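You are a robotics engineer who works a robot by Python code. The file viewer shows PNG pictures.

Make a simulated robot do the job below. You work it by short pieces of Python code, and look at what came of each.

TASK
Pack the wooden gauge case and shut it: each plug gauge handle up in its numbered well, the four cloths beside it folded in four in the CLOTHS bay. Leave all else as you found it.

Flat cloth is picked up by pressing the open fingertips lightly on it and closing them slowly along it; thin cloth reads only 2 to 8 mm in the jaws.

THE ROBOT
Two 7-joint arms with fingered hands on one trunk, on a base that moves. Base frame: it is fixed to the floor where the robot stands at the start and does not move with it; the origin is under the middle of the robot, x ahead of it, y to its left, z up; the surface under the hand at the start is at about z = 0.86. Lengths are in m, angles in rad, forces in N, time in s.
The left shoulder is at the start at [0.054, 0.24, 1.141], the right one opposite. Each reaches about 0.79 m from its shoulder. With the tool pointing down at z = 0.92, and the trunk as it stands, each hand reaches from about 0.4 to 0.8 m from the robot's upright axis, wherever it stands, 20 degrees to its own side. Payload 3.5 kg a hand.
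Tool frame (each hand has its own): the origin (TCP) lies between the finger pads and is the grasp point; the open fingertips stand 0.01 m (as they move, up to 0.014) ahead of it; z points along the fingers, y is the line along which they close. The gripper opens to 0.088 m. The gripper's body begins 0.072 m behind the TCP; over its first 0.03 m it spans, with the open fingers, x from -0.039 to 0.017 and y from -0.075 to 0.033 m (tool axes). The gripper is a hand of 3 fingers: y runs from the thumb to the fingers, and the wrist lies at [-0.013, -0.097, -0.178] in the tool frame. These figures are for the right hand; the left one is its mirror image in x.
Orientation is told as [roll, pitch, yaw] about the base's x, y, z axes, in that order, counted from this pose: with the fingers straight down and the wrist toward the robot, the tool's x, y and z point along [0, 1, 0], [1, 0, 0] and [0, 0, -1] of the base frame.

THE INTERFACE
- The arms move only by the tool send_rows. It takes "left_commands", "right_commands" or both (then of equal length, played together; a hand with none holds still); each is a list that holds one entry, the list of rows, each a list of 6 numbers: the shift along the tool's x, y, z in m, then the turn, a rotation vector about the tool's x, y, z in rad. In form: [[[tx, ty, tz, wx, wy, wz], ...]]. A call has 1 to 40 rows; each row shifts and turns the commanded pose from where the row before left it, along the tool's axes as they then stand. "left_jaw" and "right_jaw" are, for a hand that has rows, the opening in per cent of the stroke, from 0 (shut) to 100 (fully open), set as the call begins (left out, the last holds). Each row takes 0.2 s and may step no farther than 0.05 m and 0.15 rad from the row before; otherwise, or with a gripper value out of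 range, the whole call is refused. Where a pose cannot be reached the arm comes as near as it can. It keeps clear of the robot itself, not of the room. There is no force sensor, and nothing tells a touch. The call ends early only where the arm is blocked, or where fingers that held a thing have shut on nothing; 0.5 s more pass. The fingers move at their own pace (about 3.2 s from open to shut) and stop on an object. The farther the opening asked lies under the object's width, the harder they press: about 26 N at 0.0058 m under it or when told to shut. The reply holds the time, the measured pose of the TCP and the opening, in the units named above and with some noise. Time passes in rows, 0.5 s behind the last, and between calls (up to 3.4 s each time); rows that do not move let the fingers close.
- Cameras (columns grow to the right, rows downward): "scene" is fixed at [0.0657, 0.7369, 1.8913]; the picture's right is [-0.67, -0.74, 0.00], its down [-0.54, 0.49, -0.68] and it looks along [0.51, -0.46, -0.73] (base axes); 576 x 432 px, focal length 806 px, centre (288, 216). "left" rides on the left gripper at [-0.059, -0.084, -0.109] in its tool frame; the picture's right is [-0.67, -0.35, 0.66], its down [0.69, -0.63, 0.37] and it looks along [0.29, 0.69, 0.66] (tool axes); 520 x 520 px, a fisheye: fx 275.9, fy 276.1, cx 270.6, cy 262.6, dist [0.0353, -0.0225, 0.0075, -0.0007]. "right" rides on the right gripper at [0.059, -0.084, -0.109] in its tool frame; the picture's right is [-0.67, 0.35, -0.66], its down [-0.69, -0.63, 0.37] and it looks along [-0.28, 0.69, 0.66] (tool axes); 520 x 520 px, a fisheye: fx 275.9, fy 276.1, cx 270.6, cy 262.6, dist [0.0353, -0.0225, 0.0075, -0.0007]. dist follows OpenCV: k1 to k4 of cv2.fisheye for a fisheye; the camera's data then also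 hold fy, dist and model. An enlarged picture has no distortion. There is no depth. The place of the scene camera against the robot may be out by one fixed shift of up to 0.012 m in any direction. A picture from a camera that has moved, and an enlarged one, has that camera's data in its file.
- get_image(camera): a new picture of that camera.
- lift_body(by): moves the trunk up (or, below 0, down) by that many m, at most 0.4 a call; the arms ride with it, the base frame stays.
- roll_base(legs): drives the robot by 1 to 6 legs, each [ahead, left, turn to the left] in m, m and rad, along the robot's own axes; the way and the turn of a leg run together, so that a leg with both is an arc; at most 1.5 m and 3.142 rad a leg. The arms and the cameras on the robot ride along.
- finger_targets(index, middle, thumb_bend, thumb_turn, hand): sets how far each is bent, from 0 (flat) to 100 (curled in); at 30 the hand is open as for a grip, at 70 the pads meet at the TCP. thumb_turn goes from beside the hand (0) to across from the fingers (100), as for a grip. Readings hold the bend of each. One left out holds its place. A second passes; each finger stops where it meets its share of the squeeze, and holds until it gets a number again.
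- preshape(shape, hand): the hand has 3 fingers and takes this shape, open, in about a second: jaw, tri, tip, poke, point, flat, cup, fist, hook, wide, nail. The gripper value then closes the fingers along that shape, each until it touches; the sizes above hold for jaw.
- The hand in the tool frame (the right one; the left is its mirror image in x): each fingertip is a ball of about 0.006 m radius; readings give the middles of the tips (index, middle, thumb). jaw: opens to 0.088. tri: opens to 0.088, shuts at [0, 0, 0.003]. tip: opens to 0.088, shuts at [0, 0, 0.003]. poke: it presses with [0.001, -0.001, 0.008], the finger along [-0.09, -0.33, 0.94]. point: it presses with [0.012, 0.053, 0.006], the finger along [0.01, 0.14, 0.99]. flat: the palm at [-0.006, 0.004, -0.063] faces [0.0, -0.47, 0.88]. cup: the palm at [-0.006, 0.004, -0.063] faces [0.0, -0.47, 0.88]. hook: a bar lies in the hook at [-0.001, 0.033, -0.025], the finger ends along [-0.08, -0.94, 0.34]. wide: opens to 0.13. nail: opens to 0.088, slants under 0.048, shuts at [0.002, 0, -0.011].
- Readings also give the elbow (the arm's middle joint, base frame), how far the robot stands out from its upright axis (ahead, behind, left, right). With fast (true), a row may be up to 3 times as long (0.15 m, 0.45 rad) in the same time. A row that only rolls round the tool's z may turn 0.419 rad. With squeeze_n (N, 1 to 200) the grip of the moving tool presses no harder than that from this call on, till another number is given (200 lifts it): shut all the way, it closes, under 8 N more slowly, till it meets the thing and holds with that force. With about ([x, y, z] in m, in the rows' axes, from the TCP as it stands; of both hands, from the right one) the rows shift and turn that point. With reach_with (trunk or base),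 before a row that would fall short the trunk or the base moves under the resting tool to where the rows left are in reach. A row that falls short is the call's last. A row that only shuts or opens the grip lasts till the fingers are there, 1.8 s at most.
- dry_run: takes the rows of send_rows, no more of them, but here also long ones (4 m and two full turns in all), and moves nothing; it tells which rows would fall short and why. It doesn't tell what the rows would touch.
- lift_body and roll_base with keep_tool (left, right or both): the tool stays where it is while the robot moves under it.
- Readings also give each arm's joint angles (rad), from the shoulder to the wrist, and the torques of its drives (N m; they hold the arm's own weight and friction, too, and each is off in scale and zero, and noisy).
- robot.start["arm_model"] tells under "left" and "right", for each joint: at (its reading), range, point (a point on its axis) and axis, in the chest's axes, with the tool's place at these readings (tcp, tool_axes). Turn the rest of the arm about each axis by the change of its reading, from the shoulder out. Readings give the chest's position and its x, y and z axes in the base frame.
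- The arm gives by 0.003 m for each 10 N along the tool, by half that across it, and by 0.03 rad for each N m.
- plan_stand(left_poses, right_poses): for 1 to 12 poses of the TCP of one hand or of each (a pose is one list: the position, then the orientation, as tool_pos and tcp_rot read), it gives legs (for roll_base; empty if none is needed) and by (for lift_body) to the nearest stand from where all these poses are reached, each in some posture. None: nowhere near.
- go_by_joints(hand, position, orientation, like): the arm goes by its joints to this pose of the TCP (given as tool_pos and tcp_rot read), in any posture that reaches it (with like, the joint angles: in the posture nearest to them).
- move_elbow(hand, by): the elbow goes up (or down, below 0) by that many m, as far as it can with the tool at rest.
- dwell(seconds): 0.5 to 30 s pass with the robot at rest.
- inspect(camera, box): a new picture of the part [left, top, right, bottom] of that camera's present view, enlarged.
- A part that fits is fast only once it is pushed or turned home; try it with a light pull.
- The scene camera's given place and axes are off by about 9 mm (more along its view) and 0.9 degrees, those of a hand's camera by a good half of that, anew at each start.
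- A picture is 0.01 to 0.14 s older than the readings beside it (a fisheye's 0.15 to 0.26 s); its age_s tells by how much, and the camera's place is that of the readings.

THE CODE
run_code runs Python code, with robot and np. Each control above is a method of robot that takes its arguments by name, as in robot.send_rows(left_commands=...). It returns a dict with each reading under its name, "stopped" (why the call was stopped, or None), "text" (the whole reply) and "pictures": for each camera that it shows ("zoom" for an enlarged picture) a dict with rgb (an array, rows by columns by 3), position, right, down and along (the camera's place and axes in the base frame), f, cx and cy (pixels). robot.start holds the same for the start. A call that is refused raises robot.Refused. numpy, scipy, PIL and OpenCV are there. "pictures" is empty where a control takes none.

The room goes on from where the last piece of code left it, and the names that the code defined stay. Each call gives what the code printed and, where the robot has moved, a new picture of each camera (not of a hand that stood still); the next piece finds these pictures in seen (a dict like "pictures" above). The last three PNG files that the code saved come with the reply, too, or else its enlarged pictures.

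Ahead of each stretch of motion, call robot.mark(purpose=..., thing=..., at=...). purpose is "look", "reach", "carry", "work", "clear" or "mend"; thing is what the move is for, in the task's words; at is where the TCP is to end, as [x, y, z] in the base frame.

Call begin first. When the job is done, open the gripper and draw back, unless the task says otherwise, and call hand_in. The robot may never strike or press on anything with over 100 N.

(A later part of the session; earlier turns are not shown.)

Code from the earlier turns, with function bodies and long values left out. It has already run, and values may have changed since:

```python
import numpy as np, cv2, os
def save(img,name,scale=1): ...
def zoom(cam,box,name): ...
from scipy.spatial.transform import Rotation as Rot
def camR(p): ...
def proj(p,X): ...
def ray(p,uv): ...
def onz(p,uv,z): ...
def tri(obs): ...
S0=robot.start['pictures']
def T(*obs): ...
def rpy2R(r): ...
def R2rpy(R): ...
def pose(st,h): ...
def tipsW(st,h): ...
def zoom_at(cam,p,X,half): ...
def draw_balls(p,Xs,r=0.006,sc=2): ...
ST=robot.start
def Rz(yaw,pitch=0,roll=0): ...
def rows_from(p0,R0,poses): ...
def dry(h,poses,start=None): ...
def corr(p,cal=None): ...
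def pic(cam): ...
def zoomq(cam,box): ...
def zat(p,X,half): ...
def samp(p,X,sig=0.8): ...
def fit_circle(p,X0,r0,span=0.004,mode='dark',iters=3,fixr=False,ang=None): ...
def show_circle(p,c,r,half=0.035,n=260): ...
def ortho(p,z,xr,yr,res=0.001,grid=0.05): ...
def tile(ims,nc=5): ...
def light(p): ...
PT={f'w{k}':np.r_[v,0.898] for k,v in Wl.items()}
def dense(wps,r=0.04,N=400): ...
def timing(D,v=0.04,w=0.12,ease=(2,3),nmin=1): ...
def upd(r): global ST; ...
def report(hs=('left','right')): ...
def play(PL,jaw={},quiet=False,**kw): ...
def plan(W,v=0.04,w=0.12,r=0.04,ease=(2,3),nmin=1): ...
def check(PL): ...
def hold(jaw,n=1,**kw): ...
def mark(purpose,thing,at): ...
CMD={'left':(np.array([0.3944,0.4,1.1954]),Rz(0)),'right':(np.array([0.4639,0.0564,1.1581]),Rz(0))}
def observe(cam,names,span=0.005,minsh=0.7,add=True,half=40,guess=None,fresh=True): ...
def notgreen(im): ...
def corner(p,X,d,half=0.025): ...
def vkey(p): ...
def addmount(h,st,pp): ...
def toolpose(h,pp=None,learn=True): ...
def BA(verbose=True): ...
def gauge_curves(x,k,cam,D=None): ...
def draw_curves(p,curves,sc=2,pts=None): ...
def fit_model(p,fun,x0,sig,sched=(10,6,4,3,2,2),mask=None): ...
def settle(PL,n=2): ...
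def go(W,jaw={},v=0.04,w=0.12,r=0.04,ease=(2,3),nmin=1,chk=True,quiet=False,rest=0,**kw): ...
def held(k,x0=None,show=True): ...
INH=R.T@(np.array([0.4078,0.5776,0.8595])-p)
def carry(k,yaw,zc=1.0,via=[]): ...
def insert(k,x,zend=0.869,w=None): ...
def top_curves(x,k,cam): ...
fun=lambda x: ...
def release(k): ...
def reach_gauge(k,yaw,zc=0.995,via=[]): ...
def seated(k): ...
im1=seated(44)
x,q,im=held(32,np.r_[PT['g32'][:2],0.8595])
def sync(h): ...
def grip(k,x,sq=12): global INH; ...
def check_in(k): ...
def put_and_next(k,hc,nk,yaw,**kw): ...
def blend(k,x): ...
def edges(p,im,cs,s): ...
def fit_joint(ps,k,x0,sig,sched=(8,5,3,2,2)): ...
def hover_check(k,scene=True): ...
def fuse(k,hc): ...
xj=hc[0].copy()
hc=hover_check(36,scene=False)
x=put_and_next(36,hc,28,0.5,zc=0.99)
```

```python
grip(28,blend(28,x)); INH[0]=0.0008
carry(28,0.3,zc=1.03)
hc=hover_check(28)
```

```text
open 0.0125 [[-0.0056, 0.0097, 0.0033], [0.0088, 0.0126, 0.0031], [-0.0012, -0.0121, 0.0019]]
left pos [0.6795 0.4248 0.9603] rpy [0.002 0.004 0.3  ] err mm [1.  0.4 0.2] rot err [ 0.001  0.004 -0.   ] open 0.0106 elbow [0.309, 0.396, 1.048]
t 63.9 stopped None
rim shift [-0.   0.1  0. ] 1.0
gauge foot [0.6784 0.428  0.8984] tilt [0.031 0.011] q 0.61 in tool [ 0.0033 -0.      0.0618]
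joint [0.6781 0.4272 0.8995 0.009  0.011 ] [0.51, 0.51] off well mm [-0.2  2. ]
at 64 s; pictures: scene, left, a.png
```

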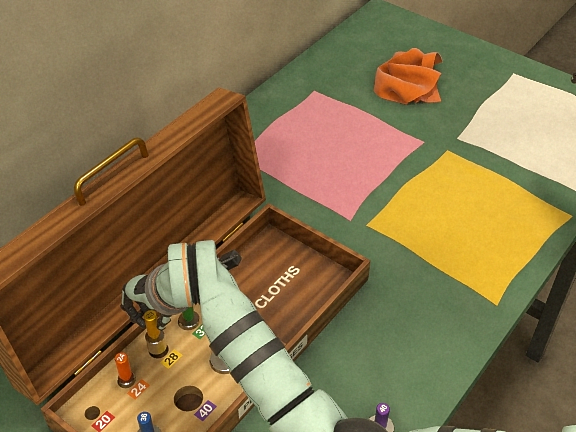

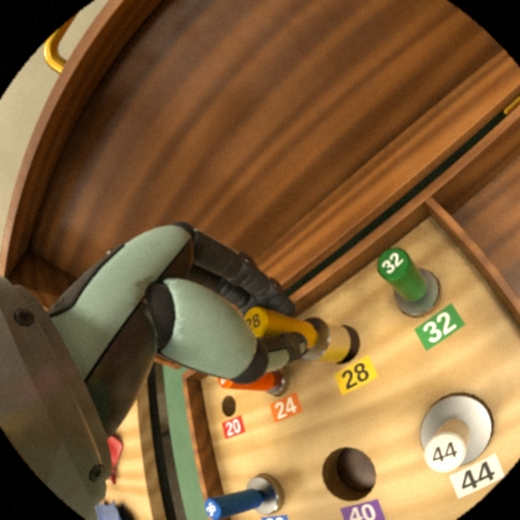

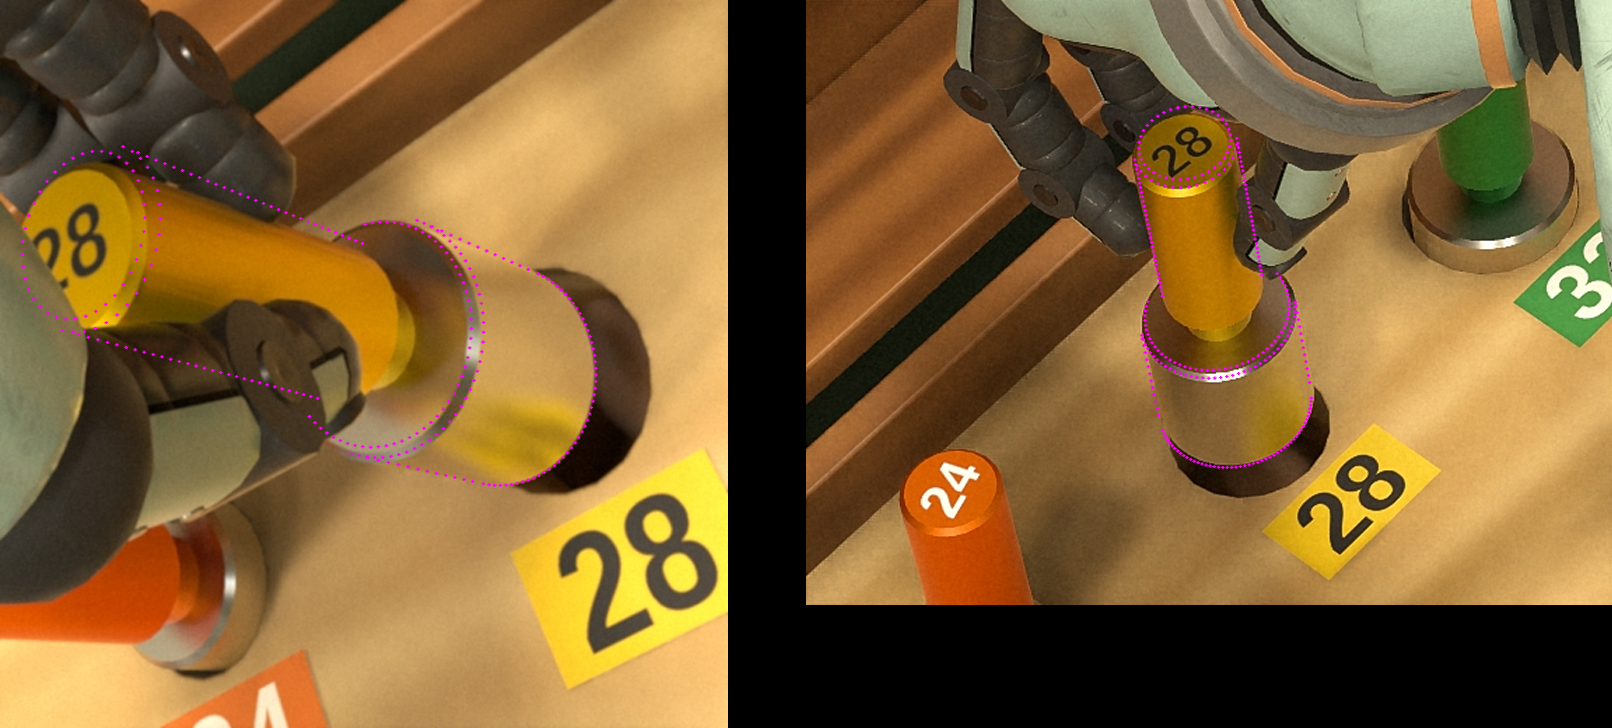

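```python
def hover_check(k,scene=True):
    sync('left'); p,R=CMD['left']; w=PT[f'w{k}']
    b=pic('left'); zw=corr(zat(b,w,50)); v=zw['position']-w; a0=np.arctan2(v[1],v[0])
    c,r,rms,sh=fit_circle(zw,w,k/2000+0.0007,0.0025,mode='dark',fixr=True,ang=(a0-1.4,a0+1.4)); print('rim shift',((c-w)*1000).round(1),round(sh,2))
    sft=(w-c) if sh>0.6 else np.zeros(3)
    c0=p+R@INH+sft
    zc=corr(zat(b,c0+[0,0,0.036],62)); zc['position']=zc['position']+sft; ps=[zc]
    if scene: ps.append(corr(zat(pic('scene'),c0+[0,0,0.035],38)))
    res=[]
    for tx in (-0.04,0,0.04):
        for ty in (-0.04,0,0.04):
            for g in ([0.002,0,0],[0.002,-0.002,0]):
                ctr=p+R@np.array(g)+sft
                x0=np.r_[ctr-Rot.from_rotvec([tx,ty,0]).apply([0,0,INH[2]]),tx,ty]
                res.append(fit_joint(ps,k,x0,[.003,.003,.002,.04,.04]))
    res.sort(key=lambda r:-sum(r[1]))
    for xj,qs in res[:3]: print('joint',xj.round(4),qs,'off well mm',((xj[:2]-w[:2])*1000).round(1))
    xj,qs=res[0]
    save(tile([draw_curves(p_,gauge_curves(xj,k,p_['position']),1.4) for p_ in ps],3),'a.png')
    return xj,qs
hc=hover_check(28)
```

```text
rim shift [-0.   0.1  0. ] 1.0
joint [ 0.6781  0.4269  0.8999 -0.0127 -0.0082] [0.8, 0.85] off well mm [-0.2  1.7]
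joint [ 0.6781  0.4269  0.8999 -0.0124 -0.0084] [0.8, 0.85] off well mm [-0.2  1.7]
joint [ 0.6781  0.4269  0.8999 -0.0123 -0.0081] [0.79, 0.86] off well mm [-0.2  1.7]
at 64 s; pictures: a.png
```

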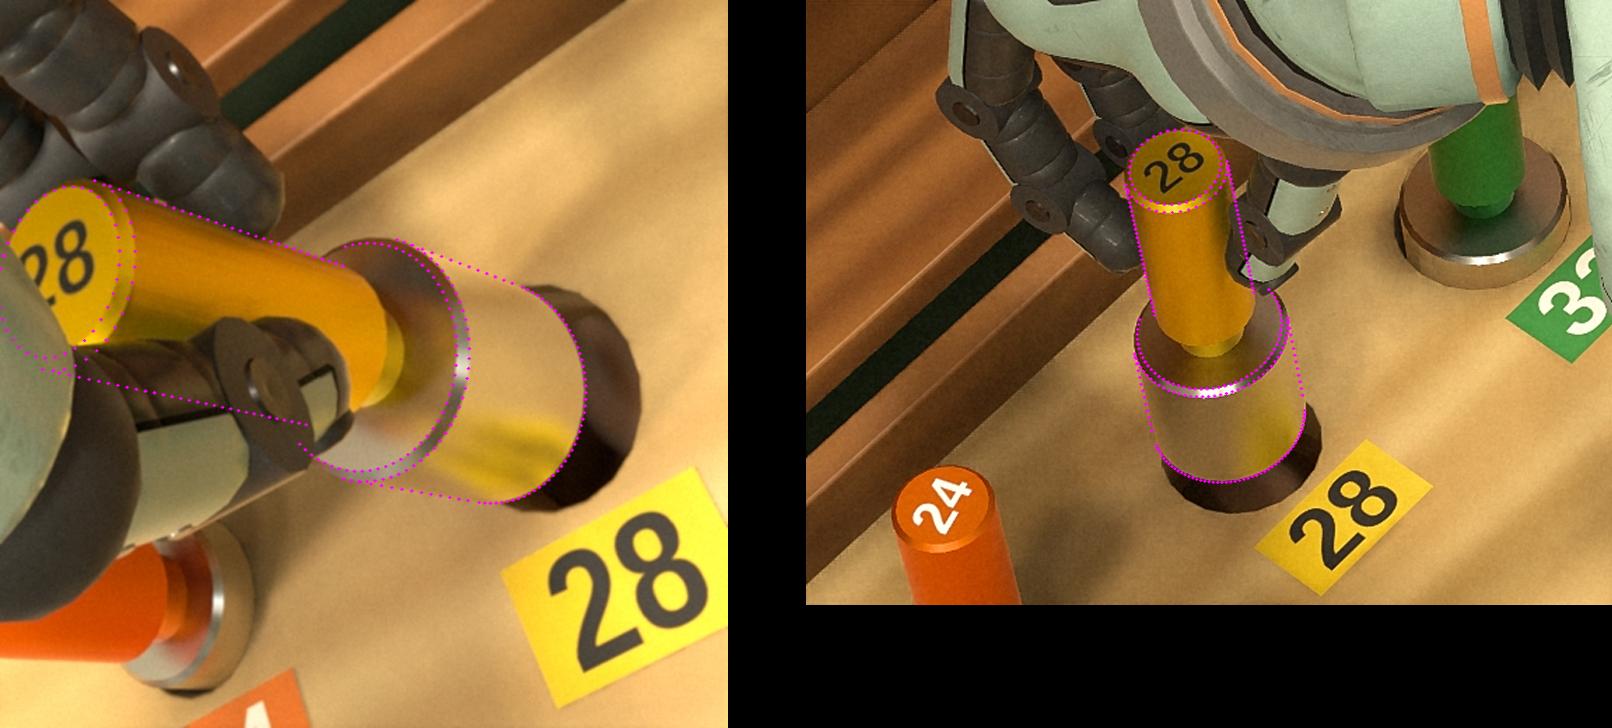

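```python
x=put_and_next(28,hc,20,0.25)
b=corr(pic('left')); print(proj(b,np.array([0.372,0.276,0.94])))
PT['g40']=np.array([0.372,0.276,0.9395])
r1,i1=observe('left',['g40'],span=0.004,add=False); r2,i2=observe('scene',['g40'],span=0.004,add=False); save(tile(i1+i2),'a.png')
```

```text
left pos [0.6806 0.4227 0.9285] rpy [0.014 0.002 0.3  ] err mm [ 0.3  0.3 -0.2] rot err [-0.001 -0.006 -0.001] open 0.0106 elbow [0.304, 0.393, 1.034]
t 65.6 stopped None
in well [ 0.679   0.4254  0.8677 -0.0077 -0.002 ] 0.79
left pos [0.4517 0.351  0.9188] rpy [-0.003 -0.005  0.25 ] err mm [-0.2  0.2 -1.2] rot err [-0.002 -0.006 -0.   ] open 0.0408 elbow [0.141, 0.441, 0.93]
t 70.7 stopped None
seated 28 [ 0.679   0.4249  0.8678 -0.0022  0.0018] 0.92 [0.6783 0.4252 0.8898]
gauge foot [0.4523 0.3538 0.8582] tilt [-0.009  0.008] q 0.93 in tool [0.0027 0.0011 0.0606]
[0.4519 0.3529 0.9395]
[487.85385849 437.6183691 ]
left g40 [0.3713 0.277  0.9395] d [-0.7  1. ] dia 0.0166 0.00018 0.97
scene g40 [0.3762 0.2767 0.9395] d [4.2 0.7] dia 0.0163 0.00024 0.7
at 71 s; pictures: scene, left, b.png, a.png
```

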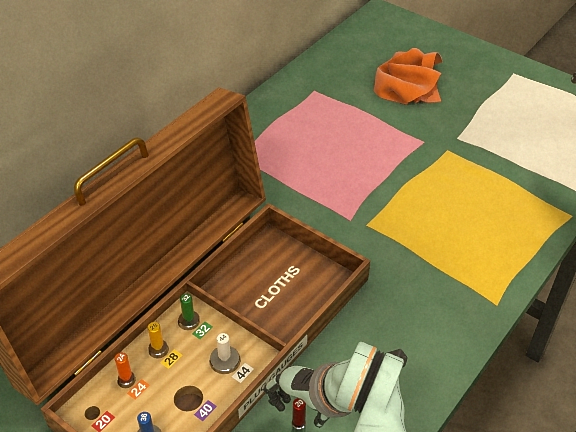

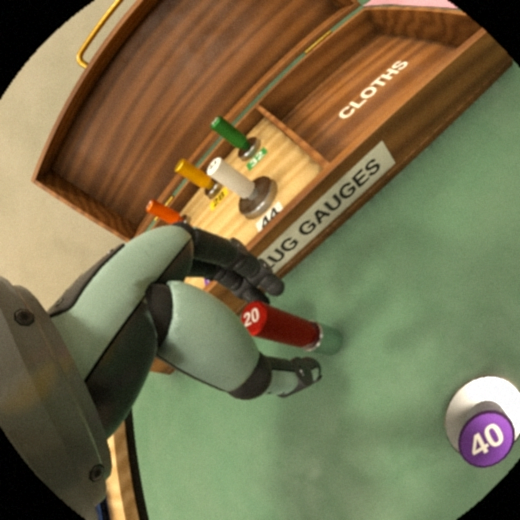

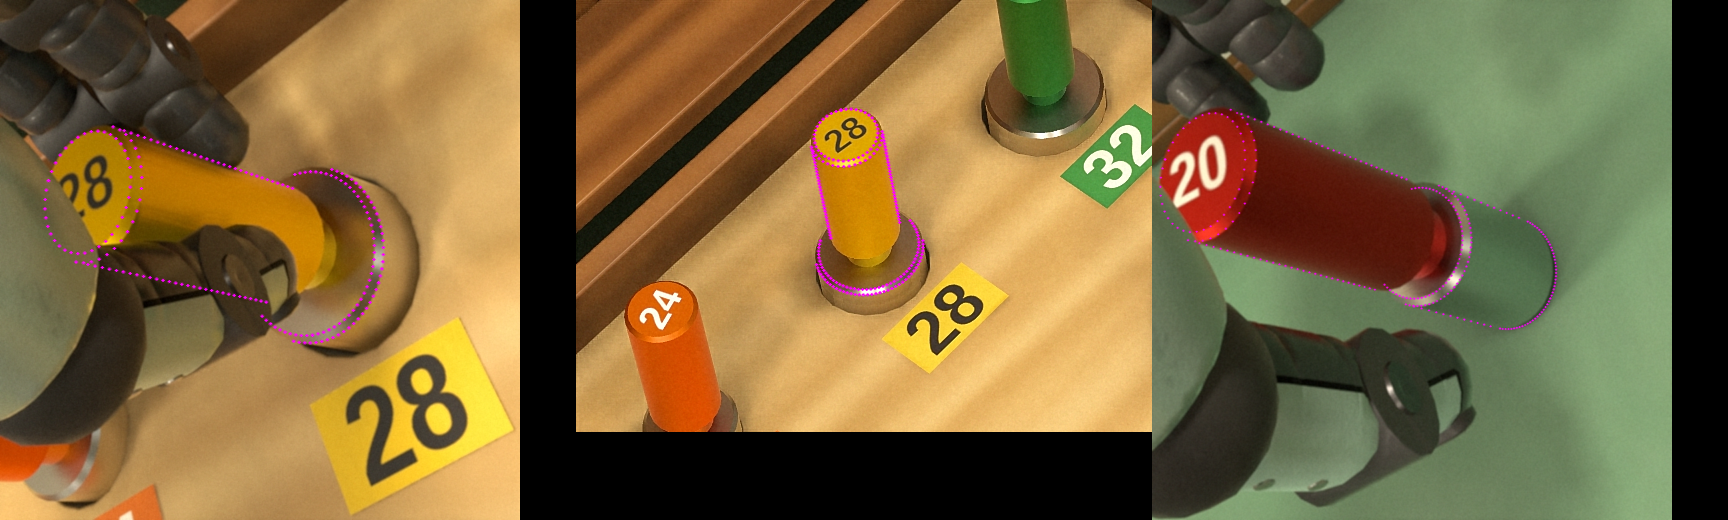

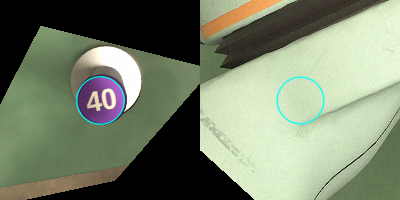

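```python
PT['g40']=np.array([0.3713,0.277,0.9395])
grip(20,blend(20,x)); INH[0]=0.0012
carry(20,0.42,zc=1.03)
hc=hover_check(20)
```

```text
open 0.0115 [[-0.0051, 0.008, 0.0025], [0.0094, 0.0111, 0.003], [-0.0003, -0.0134, 0.0017]]
left pos [0.6561 0.555  0.9581] rpy [0.    0.    0.421] err mm [-0.   0.9 -0.2] rot err [0.    0.    0.001] open 0.011 elbow [0.299, 0.423, 1.074]
t 77.5 stopped None
rim shift [-0.  -0.7  0. ] 1.0
joint [ 0.6542  0.5574  0.9005 -0.0023 -0.0181] [0.8, 0.79] off well mm [-1.4  2.2]
joint [ 0.6542  0.5573  0.9005 -0.0023 -0.0181] [0.8, 0.77] off well mm [-1.4  2.2]
joint [ 0.6542  0.5574  0.9005 -0.0023 -0.018 ] [0.8, 0.77] off well mm [-1.4  2.2]
at 78 s; pictures: scene, left, a.png
```

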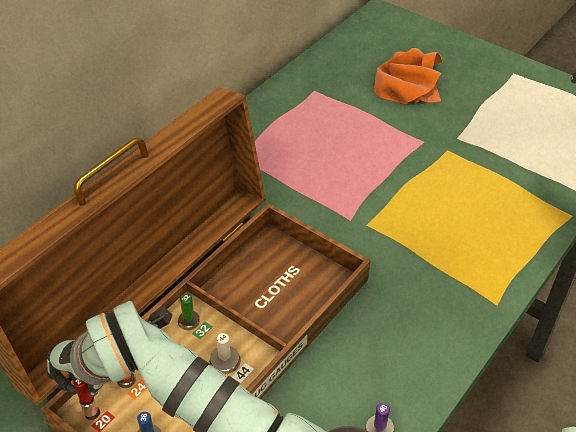

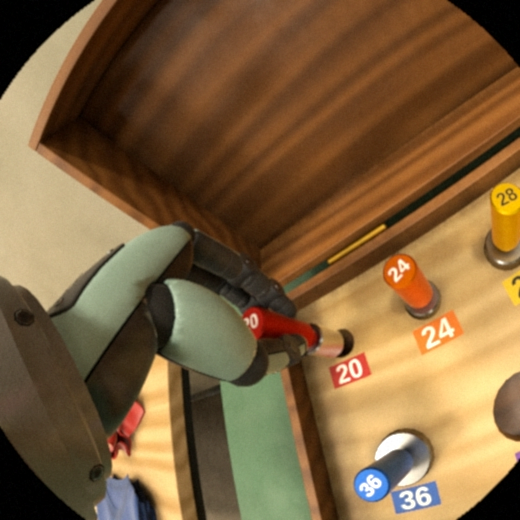

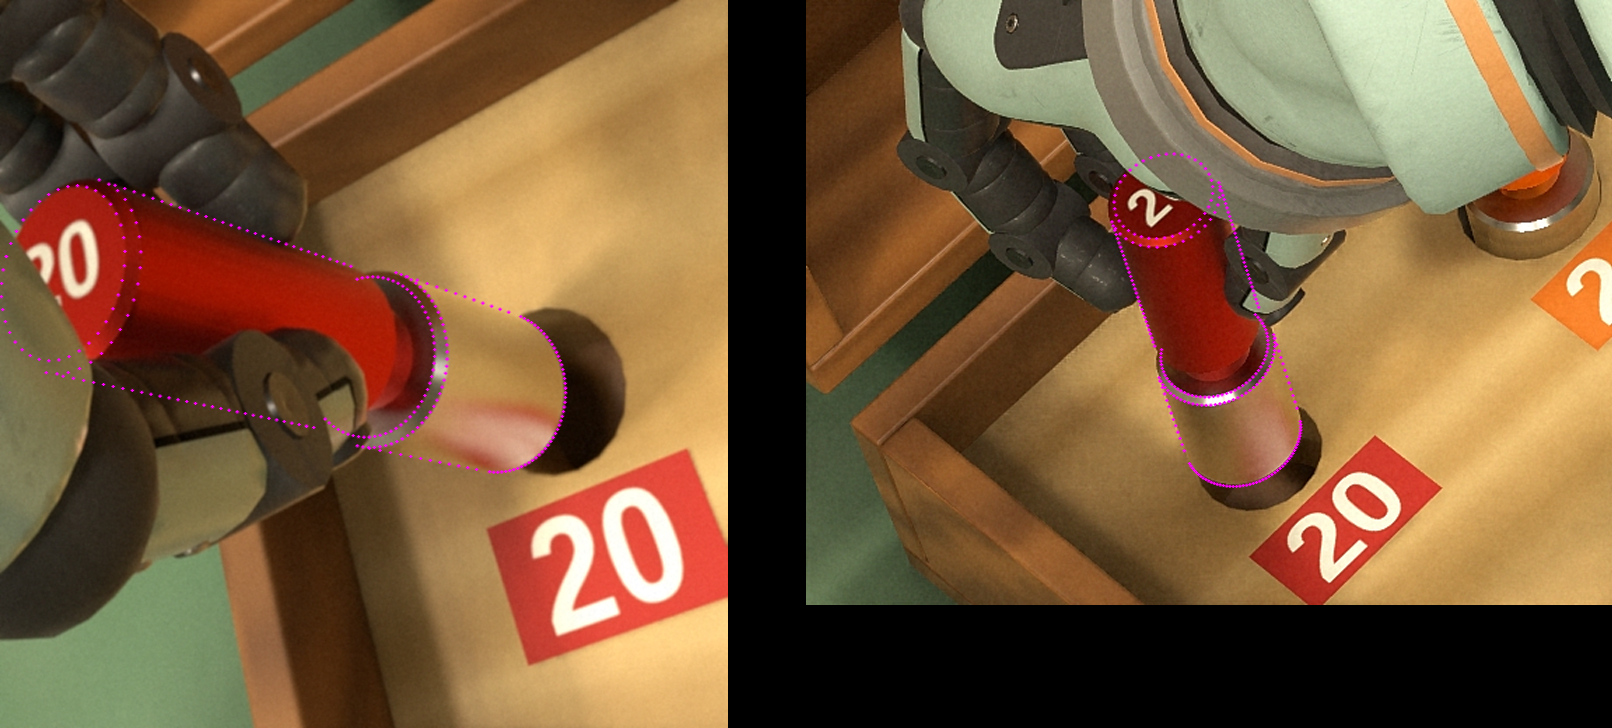

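```python
x=put_and_next(20,hc,40,0.15)
```

```text
left pos [0.6577 0.552  0.9263] rpy [0.012 0.016 0.421] err mm [-0.9 -0.4  0.1] rot err [ 0.003  0.002 -0.   ] open 0.011 elbow [0.3, 0.417, 1.065]
t 79.2 stopped None
in well [ 0.6544  0.555   0.8637 -0.0533  0.044 ] 0.69
Traceback (most recent call last):
  File "code37", line 2, in <module>
    x=put_and_next(20,hc,40,0.15)
  File "code26", line 14, in put_and_next
    assert ok
           ^^
AssertionError
at 79 s; pictures: scene, left, b.png
```

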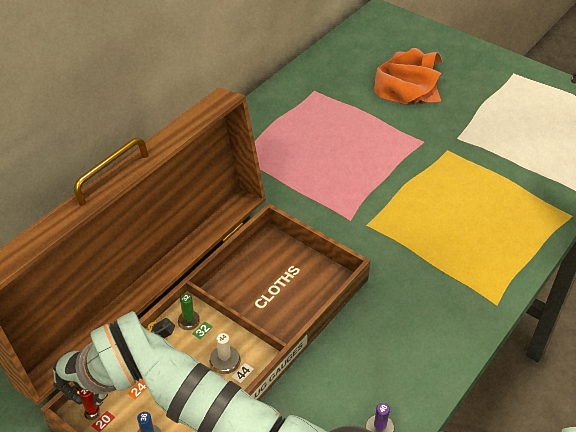

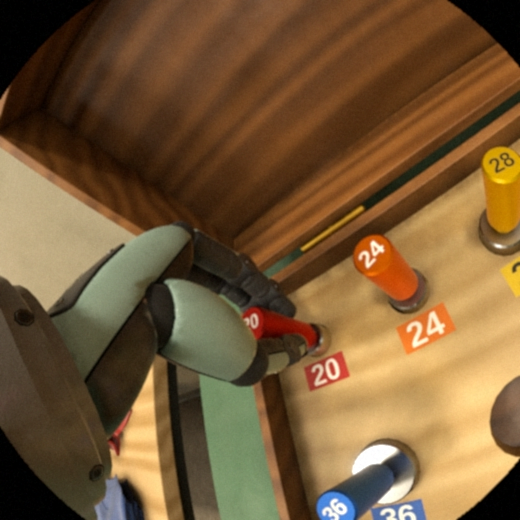

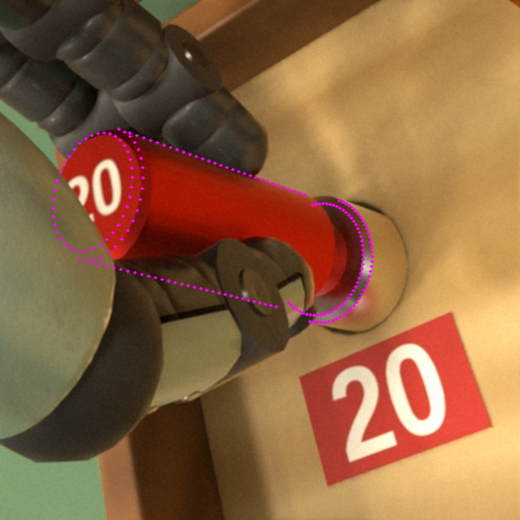

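```python
release(20); assert ST['left_opening']>0.03
reach_gauge(40,0.15)
im1=seated(20)
x,q,im=held(40,np.r_[PT['g40'][:2],0.8595]); save(tile([im1,cv2.resize(im,(520,520))]),'b.png')
```

```text
DRY: left hand would fall short: row 13 (row 13: joint 4 at its end (1 is at the shoulder); short by 0.028 m and 0.017 rad; another posture of the arm reaches the last pose; with reach_with the robot looks for a place from which the rows are in reach)
left fingertips at the last pose, as now bent (base frame): [[0.397, 0.273, 0.916], [0.395, 0.287, 0.916], [0.345, 0.27, 0.918]]
Traceback (most recent call last):
  File "code38", line 3, in <module>
    reach_gauge(40,0.15)
    ~~~~~~~~~~~^^^^^^^^^
  File "code24", line 8, in reach_gauge
    go({'left':[(np.r_[p0[:2],zc],R0,0.03)]+via+[(np.r_[tgt[:2],zc],R,0.035),(tgt,R)]},v=0.04,rest=1,jaw={'left':48})
    ~~^^^^^^^^^^^^^^^^^^^^^^^^^^^^^^^^^^^^^^^^^^^^^^^^^^^^^^^^^^^^^^^^^^^^^^^^^^^^^^^^^^^^^^^^^^^^^^^^^^^^^^^^^^^^^^^
  File "code21", line 6, in go
    if chk and not check(PL): raise RuntimeError('not in reach')
                              ^^^^^^^^^^^^^^^^^^^^^^^^^^^^^^^^^^
RuntimeError: not in reach
at 81 s; pictures: scene, left
```

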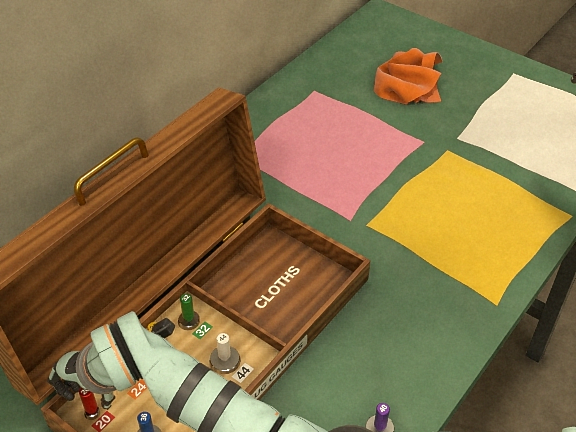

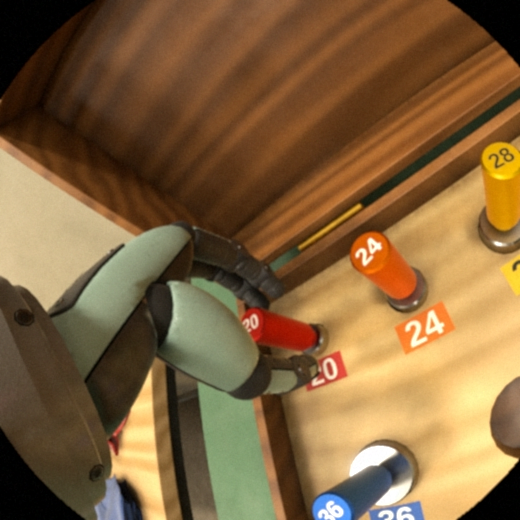

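```python
for yaw in (-0.3,-0.5,-0.7,-0.9):
    p0,R0=CMD['left']; R=Rz(yaw); tgt=np.r_[PT['g40'][:2],0.92]; w=PT['w40']
    PL=plan({'left':[(np.r_[p0[:2],0.995],R0,0.03),(np.r_[tgt[:2],0.995],R,0.035),(tgt,R,0),(np.r_[tgt[:2],1.0],R),(np.r_[w[:2],1.0],Rz(0.1)),(np.r_[w[:2],0.93],Rz(0.1))]})
    print(yaw,check(PL))
print(ST['left_joint angles'])
```

```text
-0.3 True
-0.5 True
-0.7 True
-0.9 True
[1.065, 0.846, 0.014, 0.705, 0.916, -1.391, 0.494]
at 81 s; pictures: scene
```

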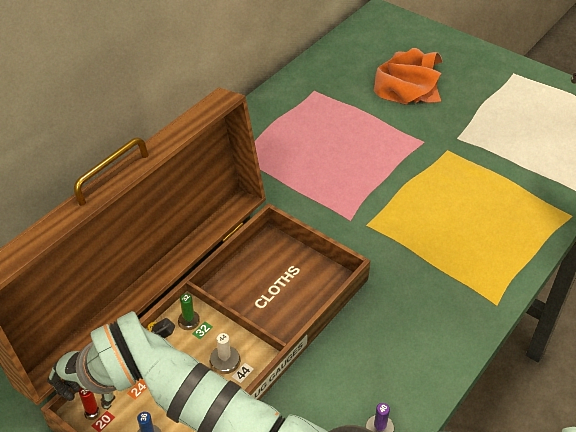

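```python
reach_gauge(40,-0.45)
im1=seated(20)
x,q,im=held(40,np.r_[PT['g40'][:2],0.8595]); save(tile([im1,cv2.resize(im,(520,520))]),'b.png'); print(ST['left_joint angles'])
```

```text
left pos [0.3696 0.2741 0.9202] rpy [ 0.005  0.007 -0.448] err mm [-0.4 -1.3  0.2] rot err [0.008 0.004 0.002] open 0.0415 elbow [0.097, 0.434, 0.913]
t 85.0 stopped None
seated 20 [6.558e-01 5.544e-01 8.672e-01 2.000e-04 2.300e-03] 0.92 [0.6556 0.5552 0.8898]
gauge foot [0.3722 0.2773 0.8584] tilt [-0.001  0.013] q 0.86 in tool [0.0029 0.0016 0.0618]
[0.166, 0.691, 0.206, 2.468, 1.639, -2.108, 0.852]
at 85 s; pictures: scene, left, b.png
```

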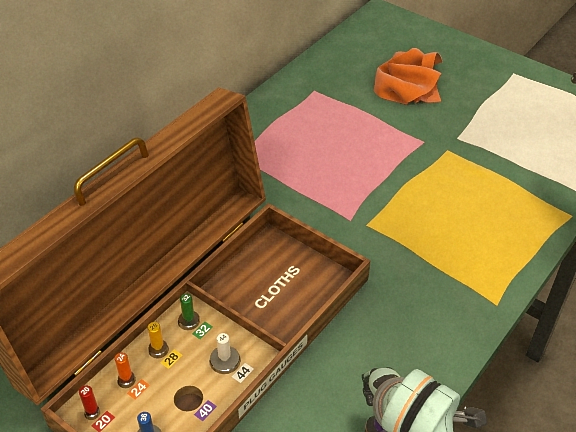

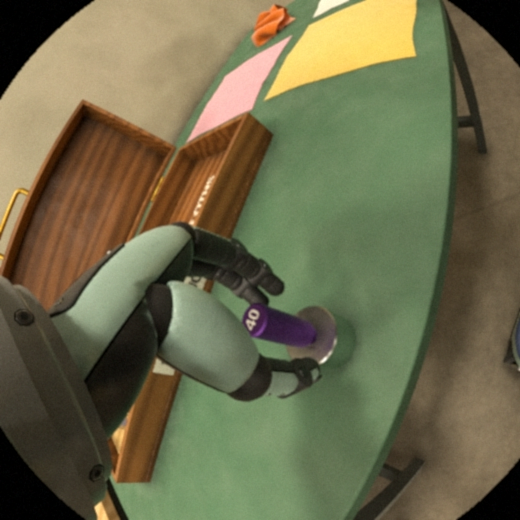

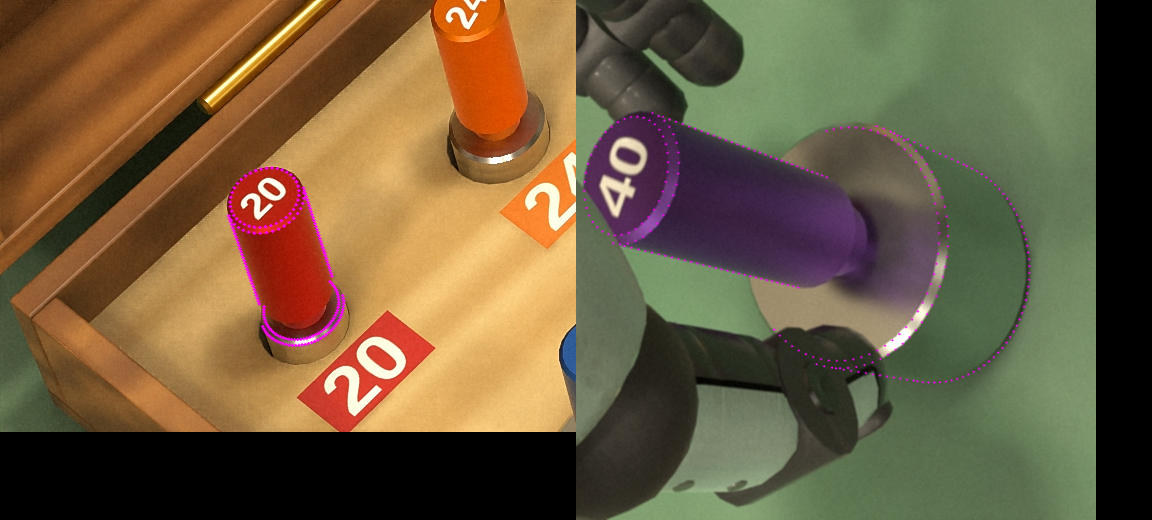

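```python
grip(40,blend(40,x),sq=14); INH[0]=0.0012
p0,R0=CMD['left']; R=Rz(0.15); tgt=np.r_[PT['w40'][:2],0.899]-R@INH
mark('carry','plug gauge 40',tgt-[0,0,0.03])
go({'left':[(p0+[0,0,0.035],R0,0.025),(np.r_[tgt[:2]-[0.08,0.03],1.005],Rz(-0.05),0.05),(np.r_[tgt[:2],1.005],R,0.03),(tgt,R)]},v=0.035,rest=2)
hc=hover_check(40)
```

```text
open 0.0086 [[-0.005, 0.008, 0.0033], [0.0097, 0.01, 0.0034], [-0.0001, -0.0138, 0.0029]]
left pos [0.5843 0.4412 0.9588] rpy [-0.003  0.     0.148] err mm [ 0.   0.  -0.9] rot err [-0.003 -0.    -0.002] open 0.0084 elbow [0.24, 0.431, 0.987]
t 91.4 stopped None
rim shift [-0.4 -0.6  0. ] 0.84
joint [ 0.5806  0.442   0.8999 -0.0325  0.0141] [0.77, 0.67] off well mm [-3.5 -0.3]
joint [ 0.5806  0.442   0.8999 -0.0333  0.0147] [0.76, 0.67] off well mm [-3.5 -0.3]
joint [ 0.5806  0.442   0.8999 -0.0331  0.0149] [0.76, 0.66] off well mm [-3.5 -0.3]
at 91 s; pictures: scene, left, a.png
```

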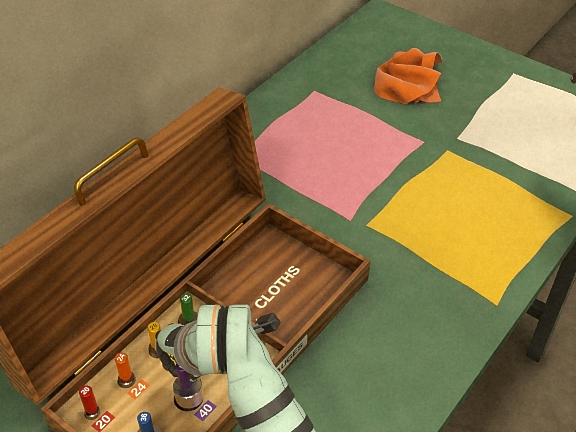

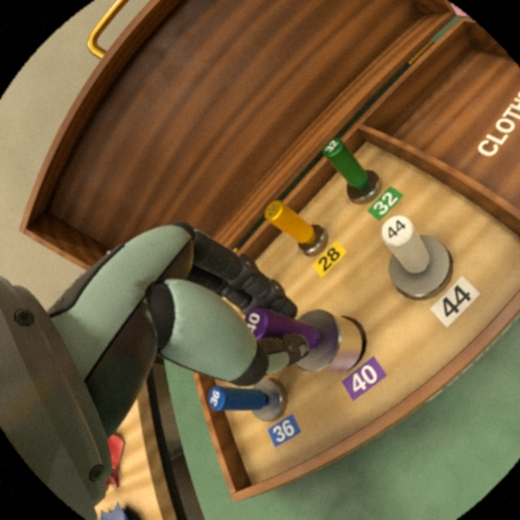

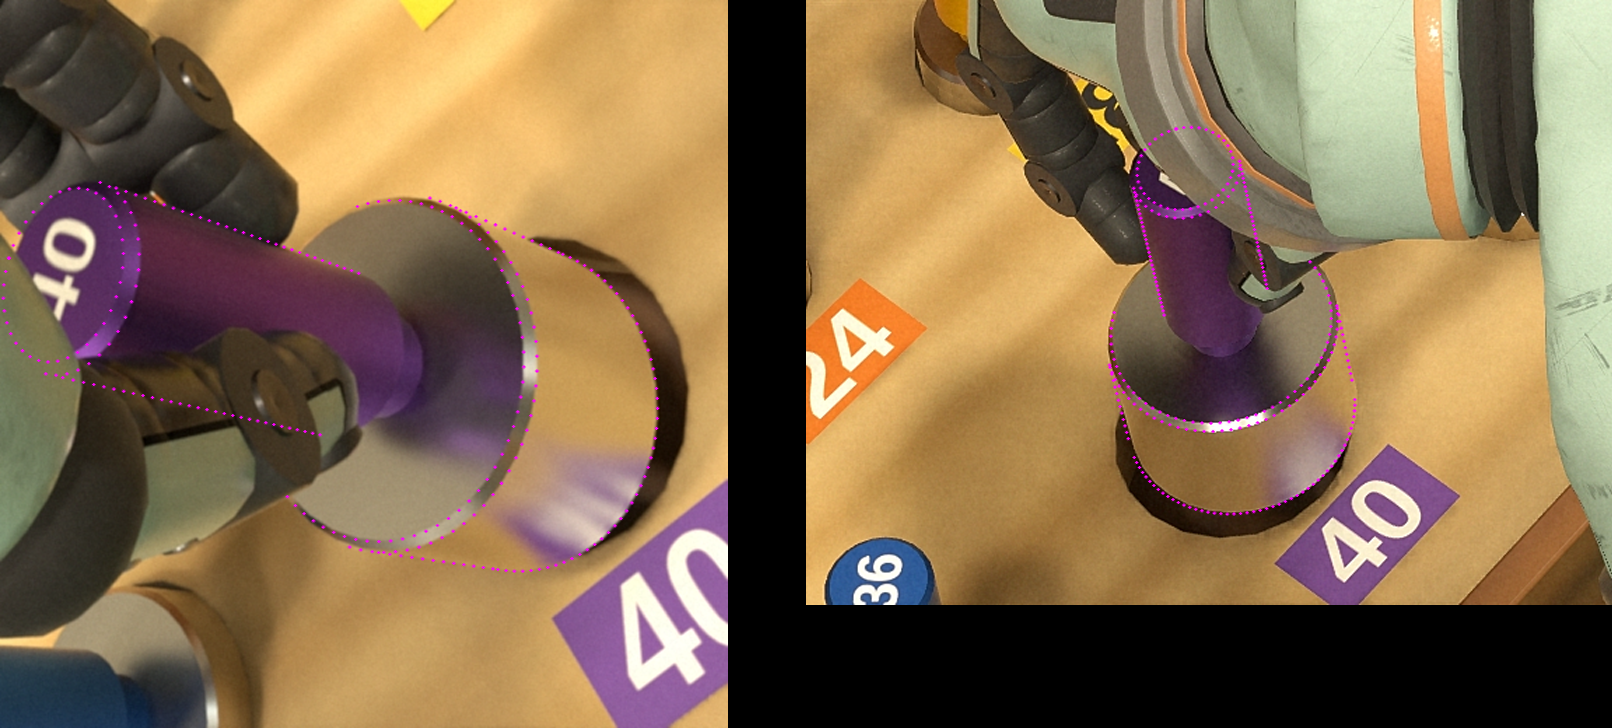

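```python
put_and_next(40,hc,None,0)
print(ST['left_joint angles'],ST['right_joint angles'])
```

```text
left pos [0.5867 0.4399 0.9278] rpy [ 0.021 -0.018  0.148] err mm [-0.2  0.1  0.5] rot err [-0.006 -0.001 -0.001] open 0.0091 elbow [0.23, 0.427, 0.972]
t 93.1 stopped None
in well [ 0.5837  0.443   0.8673 -0.0021  0.0109] 0.81
[0.658, 0.752, 0.155, 1.541, 1.129, -1.794, 0.717] [2.135, 1.644, -1.695, 2.19, -2.251, 1.602, -2.258]
at 95 s; pictures: scene, left, b.png
```

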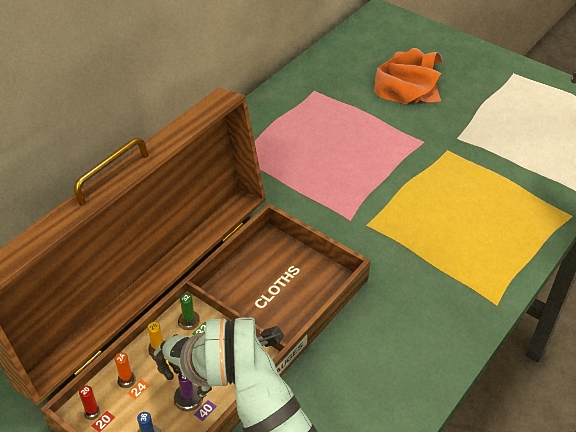

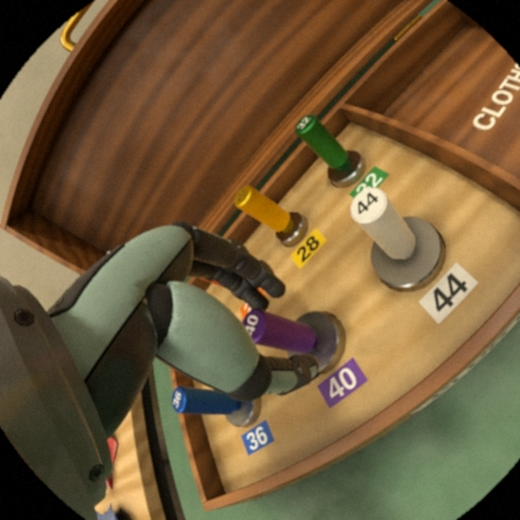

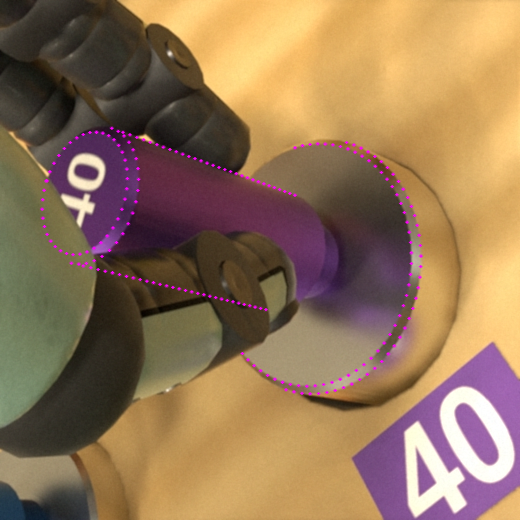

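```python
TH=0.1726
RT=np.array([[np.cos(TH),-np.sin(TH),0],[np.sin(TH),np.cos(TH),0],[0,0,1]])
def W(u,v,z=0.86): return RT@np.array([u,v,z],float)
def TT(X): return np.asarray(X,float)@RT
def Rt(yaw=0,pitch=0,roll=0): return Rz(TH+yaw,pitch,roll)
def inT(p):
    q=dict(corr(p))
    for k in ['position','right','down','along']: q[k]=TT(q[k])
    return q
def mosaic(cam,ur,vr,z=0.862,zoom=3.0):
    b=pic(cam); q=inT(b); H,Wd=b['rgb'].shape[:2]
    g=np.array([[u,v,z] for u in np.linspace(*ur,25) for v in np.linspace(*vr,25)]); U=proj(q,g)
    U=U[(U[:,0]>0)&(U[:,0]<Wd)&(U[:,1]>0)&(U[:,1]<H)]
    out=[q]
    if len(U)==0: return out
    tw,th=Wd/zoom,H/zoom; lo=U.min(0)-3; hi=U.max(0)+3
    nx=max(1,int(np.ceil((hi[0]-lo[0])/(tw*0.95)))); ny=max(1,int(np.ceil((hi[1]-lo[1])/(th*0.95))))
    for cx in (lo[0]+(np.arange(nx)+0.5)*(hi[0]-lo[0])/nx):
        for cy in (lo[1]+(np.arange(ny)+0.5)*(hi[1]-lo[1])/ny):
            l=min(max(cx-tw/2,0),Wd-tw); t=min(max(cy-th/2,0),H-th)
            if ((U[:,0]>l)&(U[:,0]<l+tw)&(U[:,1]>t)&(U[:,1]<t+th)).any(): out.append(inT(zoomq(cam,[l,t,l+tw,t+th])))
    return out
def top(cam,ur,vr,z=0.862,res=0.0008,zoom=3.0,grid=0.05): return ortho(mosaic(cam,ur,vr,z,zoom),z,ur,vr,res,grid)
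M=mosaic('scene',(0.3,1.05),(-0.8,0.25))
save(ortho(M,0.862,(0.3,1.05),(-0.8,0.25),0.0008),'a.png')
save(ortho(M,0.905,(0.5,0.85),(-0.1,0.25),0.0004),'b.png')
save(top('right',(0.25,1.05),(-0.85,0.1),zoom=2.5,res=0.0009),'c.png')
for n in PT:
    if n[0]=='c': print(n,TT(PT[n]).round(3))
```

```text
cpFL [ 0.678 -0.11   0.862]
cpFR [ 0.683 -0.37   0.862]
cpBR [ 0.947 -0.369  0.862]
cyBL [ 0.652 -0.118  0.862]
cyBR [ 0.638 -0.378  0.862]
cyFR [ 0.375 -0.361  0.862]
cyFL [ 0.389 -0.1    0.862]
cwBL [ 0.64  -0.417  0.862]
cwBR [ 0.649 -0.676  0.862]
cpBL [ 0.947 -0.11   0.862]
cwFL [ 0.377 -0.423  0.862]
cwFR [ 0.386 -0.684  0.862]
at 95 s; pictures: a.png, b.png, c.png
```

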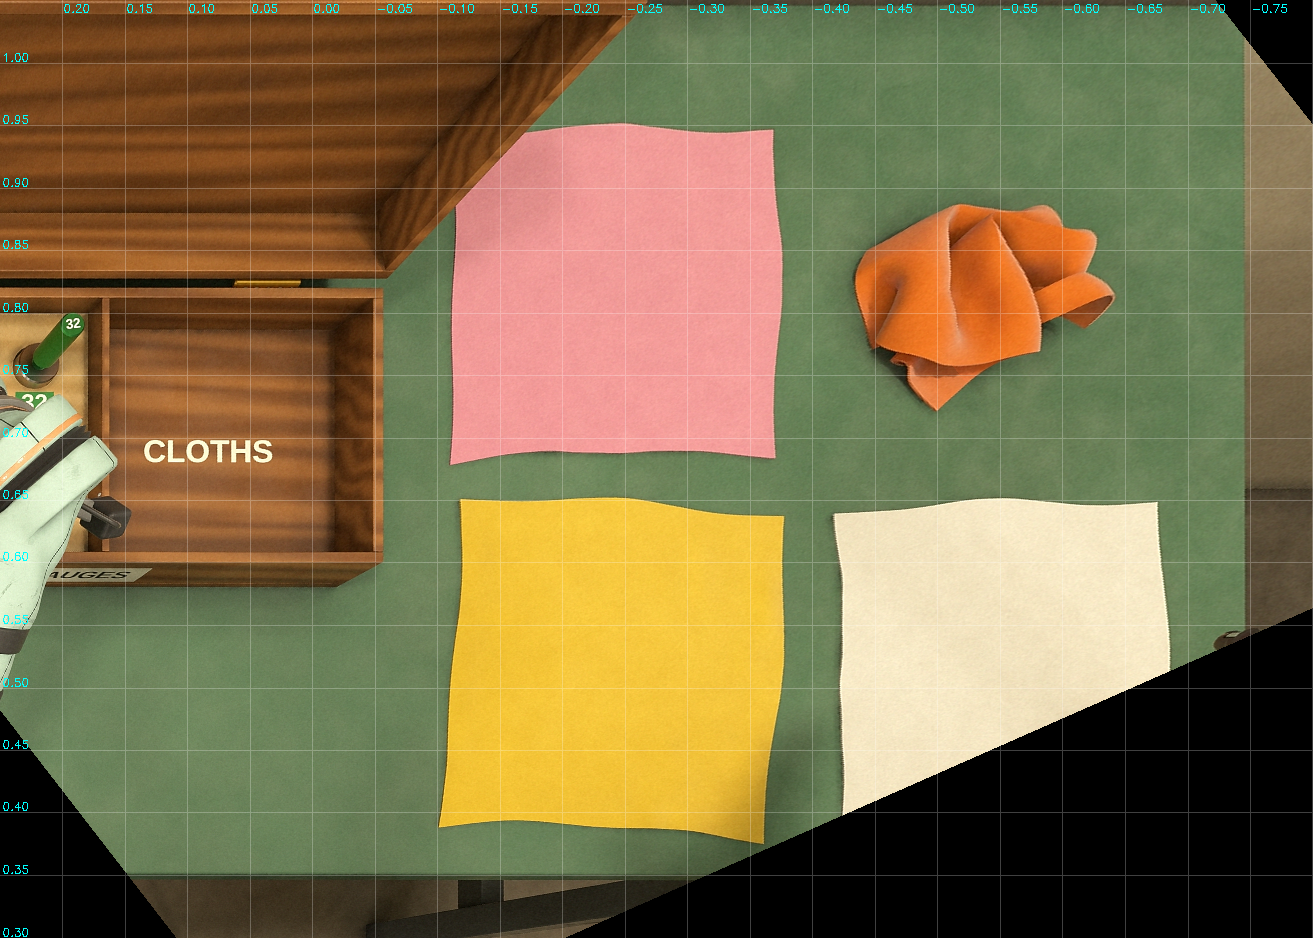

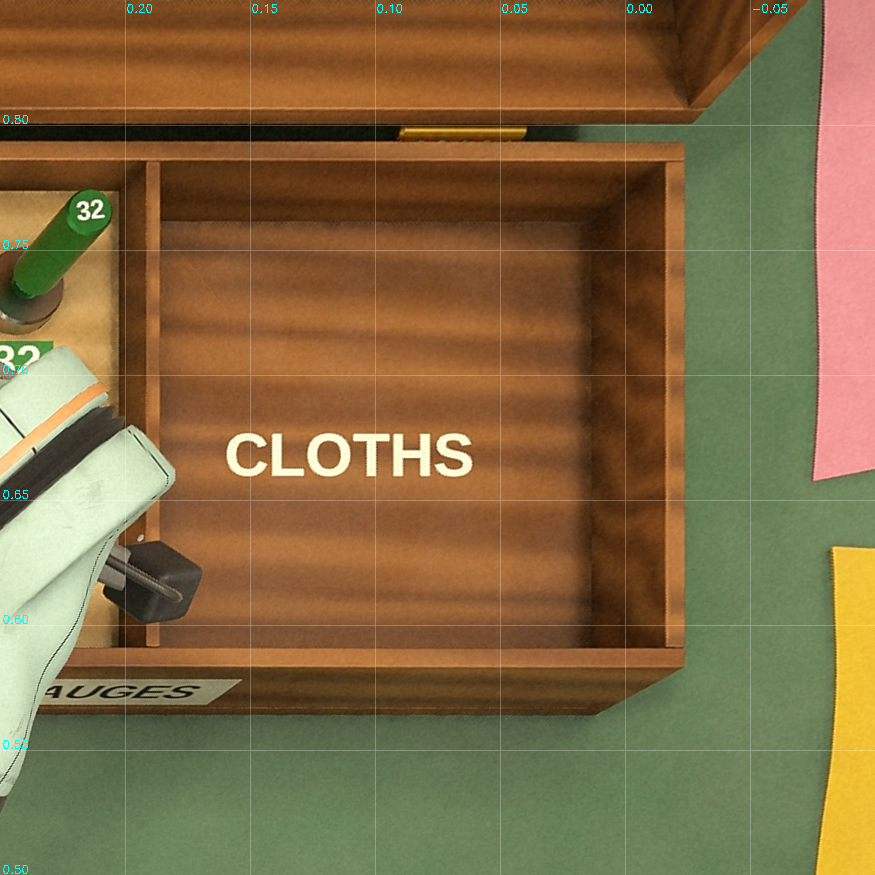

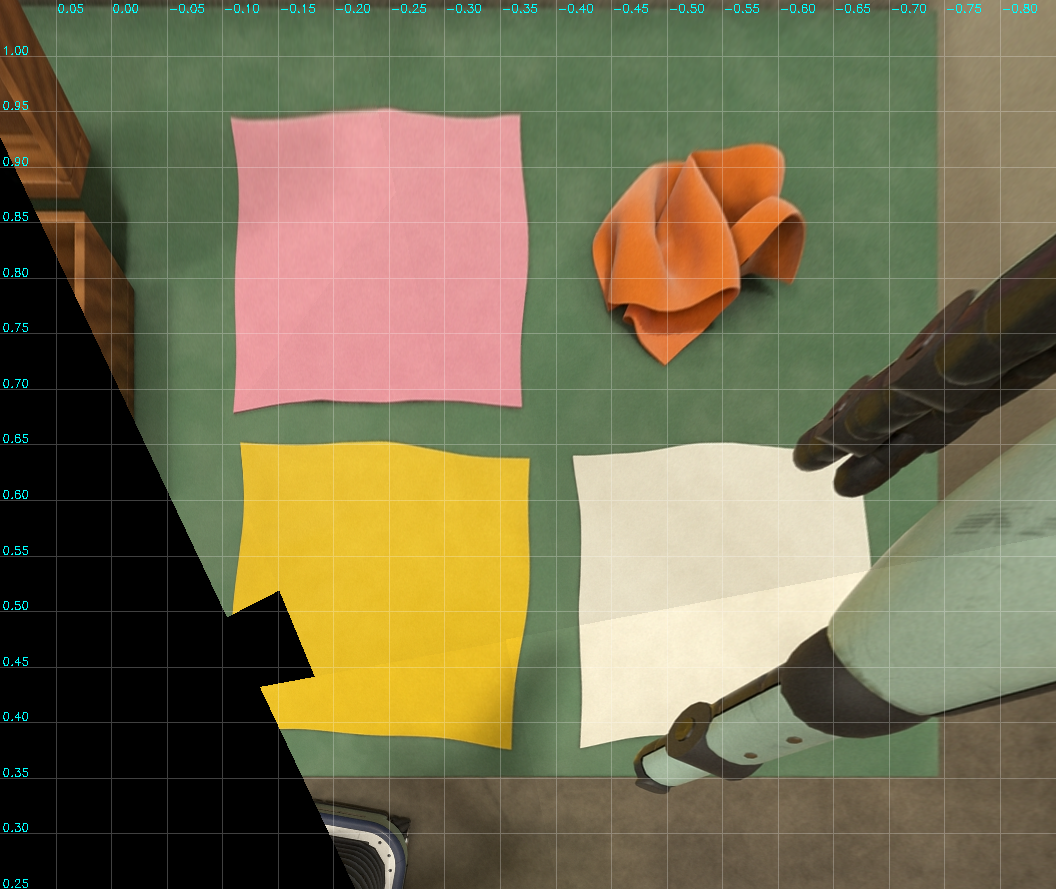

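```python
AM=robot.start['arm_model']
def fk(h,q,full=False):
    m=AM[h]; R=np.eye(3); t=np.zeros(3); pts=[];axs=[]
    for i in range(7):
        a=np.array(m['axis'][i]); a=a/np.linalg.norm(a); p=np.array(m['point'][i])
        pts.append(R@p+t); axs.append(R@a)
        Ri=Rot.from_rotvec(a*(q[i]-m['at'][i])).as_matrix(); t=t+R@(p-Ri@p); R=R@Ri
    P=R@np.array(m['tcp'])+t; Q=R@np.array(m['tool_axes']).T
    return (P,Q,np.array(pts),np.array(axs)) if full else (P,Q)
def chest(): return np.array(ST['chest position']),np.array(ST['chest axes']).T
c,C=chest()
for h in ['left','right']:
    P,Q,pts,_=fk(h,ST[h+'_joint angles'],True); print(h,(c+C@P).round(3),ST[h+'_tool_pos'],(c+pts@C.T).round(3).tolist())
b=corr(pic('right')); 
for z in (0,0.1,0.2,0.3): print(z,onz(corr(S0['right']),(22,402),z).round(3),onz(corr(S0['right']),(102,460),z).round(3),onz(b,(41,430),z).round(3))
s=corr(pic('scene')); print('leg foot',TT(onz(s,(535,358),0)).round(3))
l=corr(pic('left'))
Z1=zoomq('right',[0,360,160,520]); Z2=zoomq('scene',[440,200,576,400])
save(tile([Z1['rgb'],Z2['rgb']]),'a.png')
for st in [(0.515,-0.24),(0.815,-0.24),(0.515,-0.55)]:
    L=[list(W(st[0],st[1]+0.11,0.868))+[0,0,TH]]; Rr=[list(W(st[0],st[1]-0.11,0.868))+[0,0,TH]]
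    print(robot.plan_stand(left_poses=[[float(x) for x in L[0]]],right_poses=[[float(x) for x in Rr[0]]])['text'])
```

```text
left [0.584 0.437 0.931] [0.5865, 0.4386, 0.928] [[0.053, 0.171, 1.141], [0.066, 0.237, 1.143], [0.108, 0.294, 1.087], [0.23, 0.425, 0.972], [0.32, 0.439, 1.002], [0.483, 0.431, 1.107], [0.517, 0.437, 1.064]]
right [ 0.466 -0.303  1.104] [0.4688, -0.3015, 1.1015] [[0.053, -0.175, 1.141], [0.074, -0.233, 1.167], [0.096, -0.314, 1.2], [0.175, -0.493, 1.284], [0.251, -0.436, 1.291], [0.37, -0.282, 1.281], [0.401, -0.293, 1.237]]
0 [0.197 0.189 0.   ] [ 0.201 -0.204  0.   ] [ 0.198 -0.188  0.   ]
0.1 [0.212 0.183 0.1  ] [ 0.216 -0.179  0.1  ] [ 0.216 -0.191  0.1  ]
0.2 [0.227 0.177 0.2  ] [ 0.23  -0.154  0.2  ] [ 0.234 -0.194  0.2  ]
0.3 [0.242 0.171 0.3  ] [ 0.245 -0.129  0.3  ] [ 0.252 -0.196  0.3  ]
leg foot [ 0.393 -0.692  0.   ]
legs: []
by: 0.0
legs: [[0.225, -0.15, 0.0]]
by: -0.1
legs: [[0.15, -0.225, 0.0]]
by: 0.0
at 95 s; pictures: scene, a.png
```

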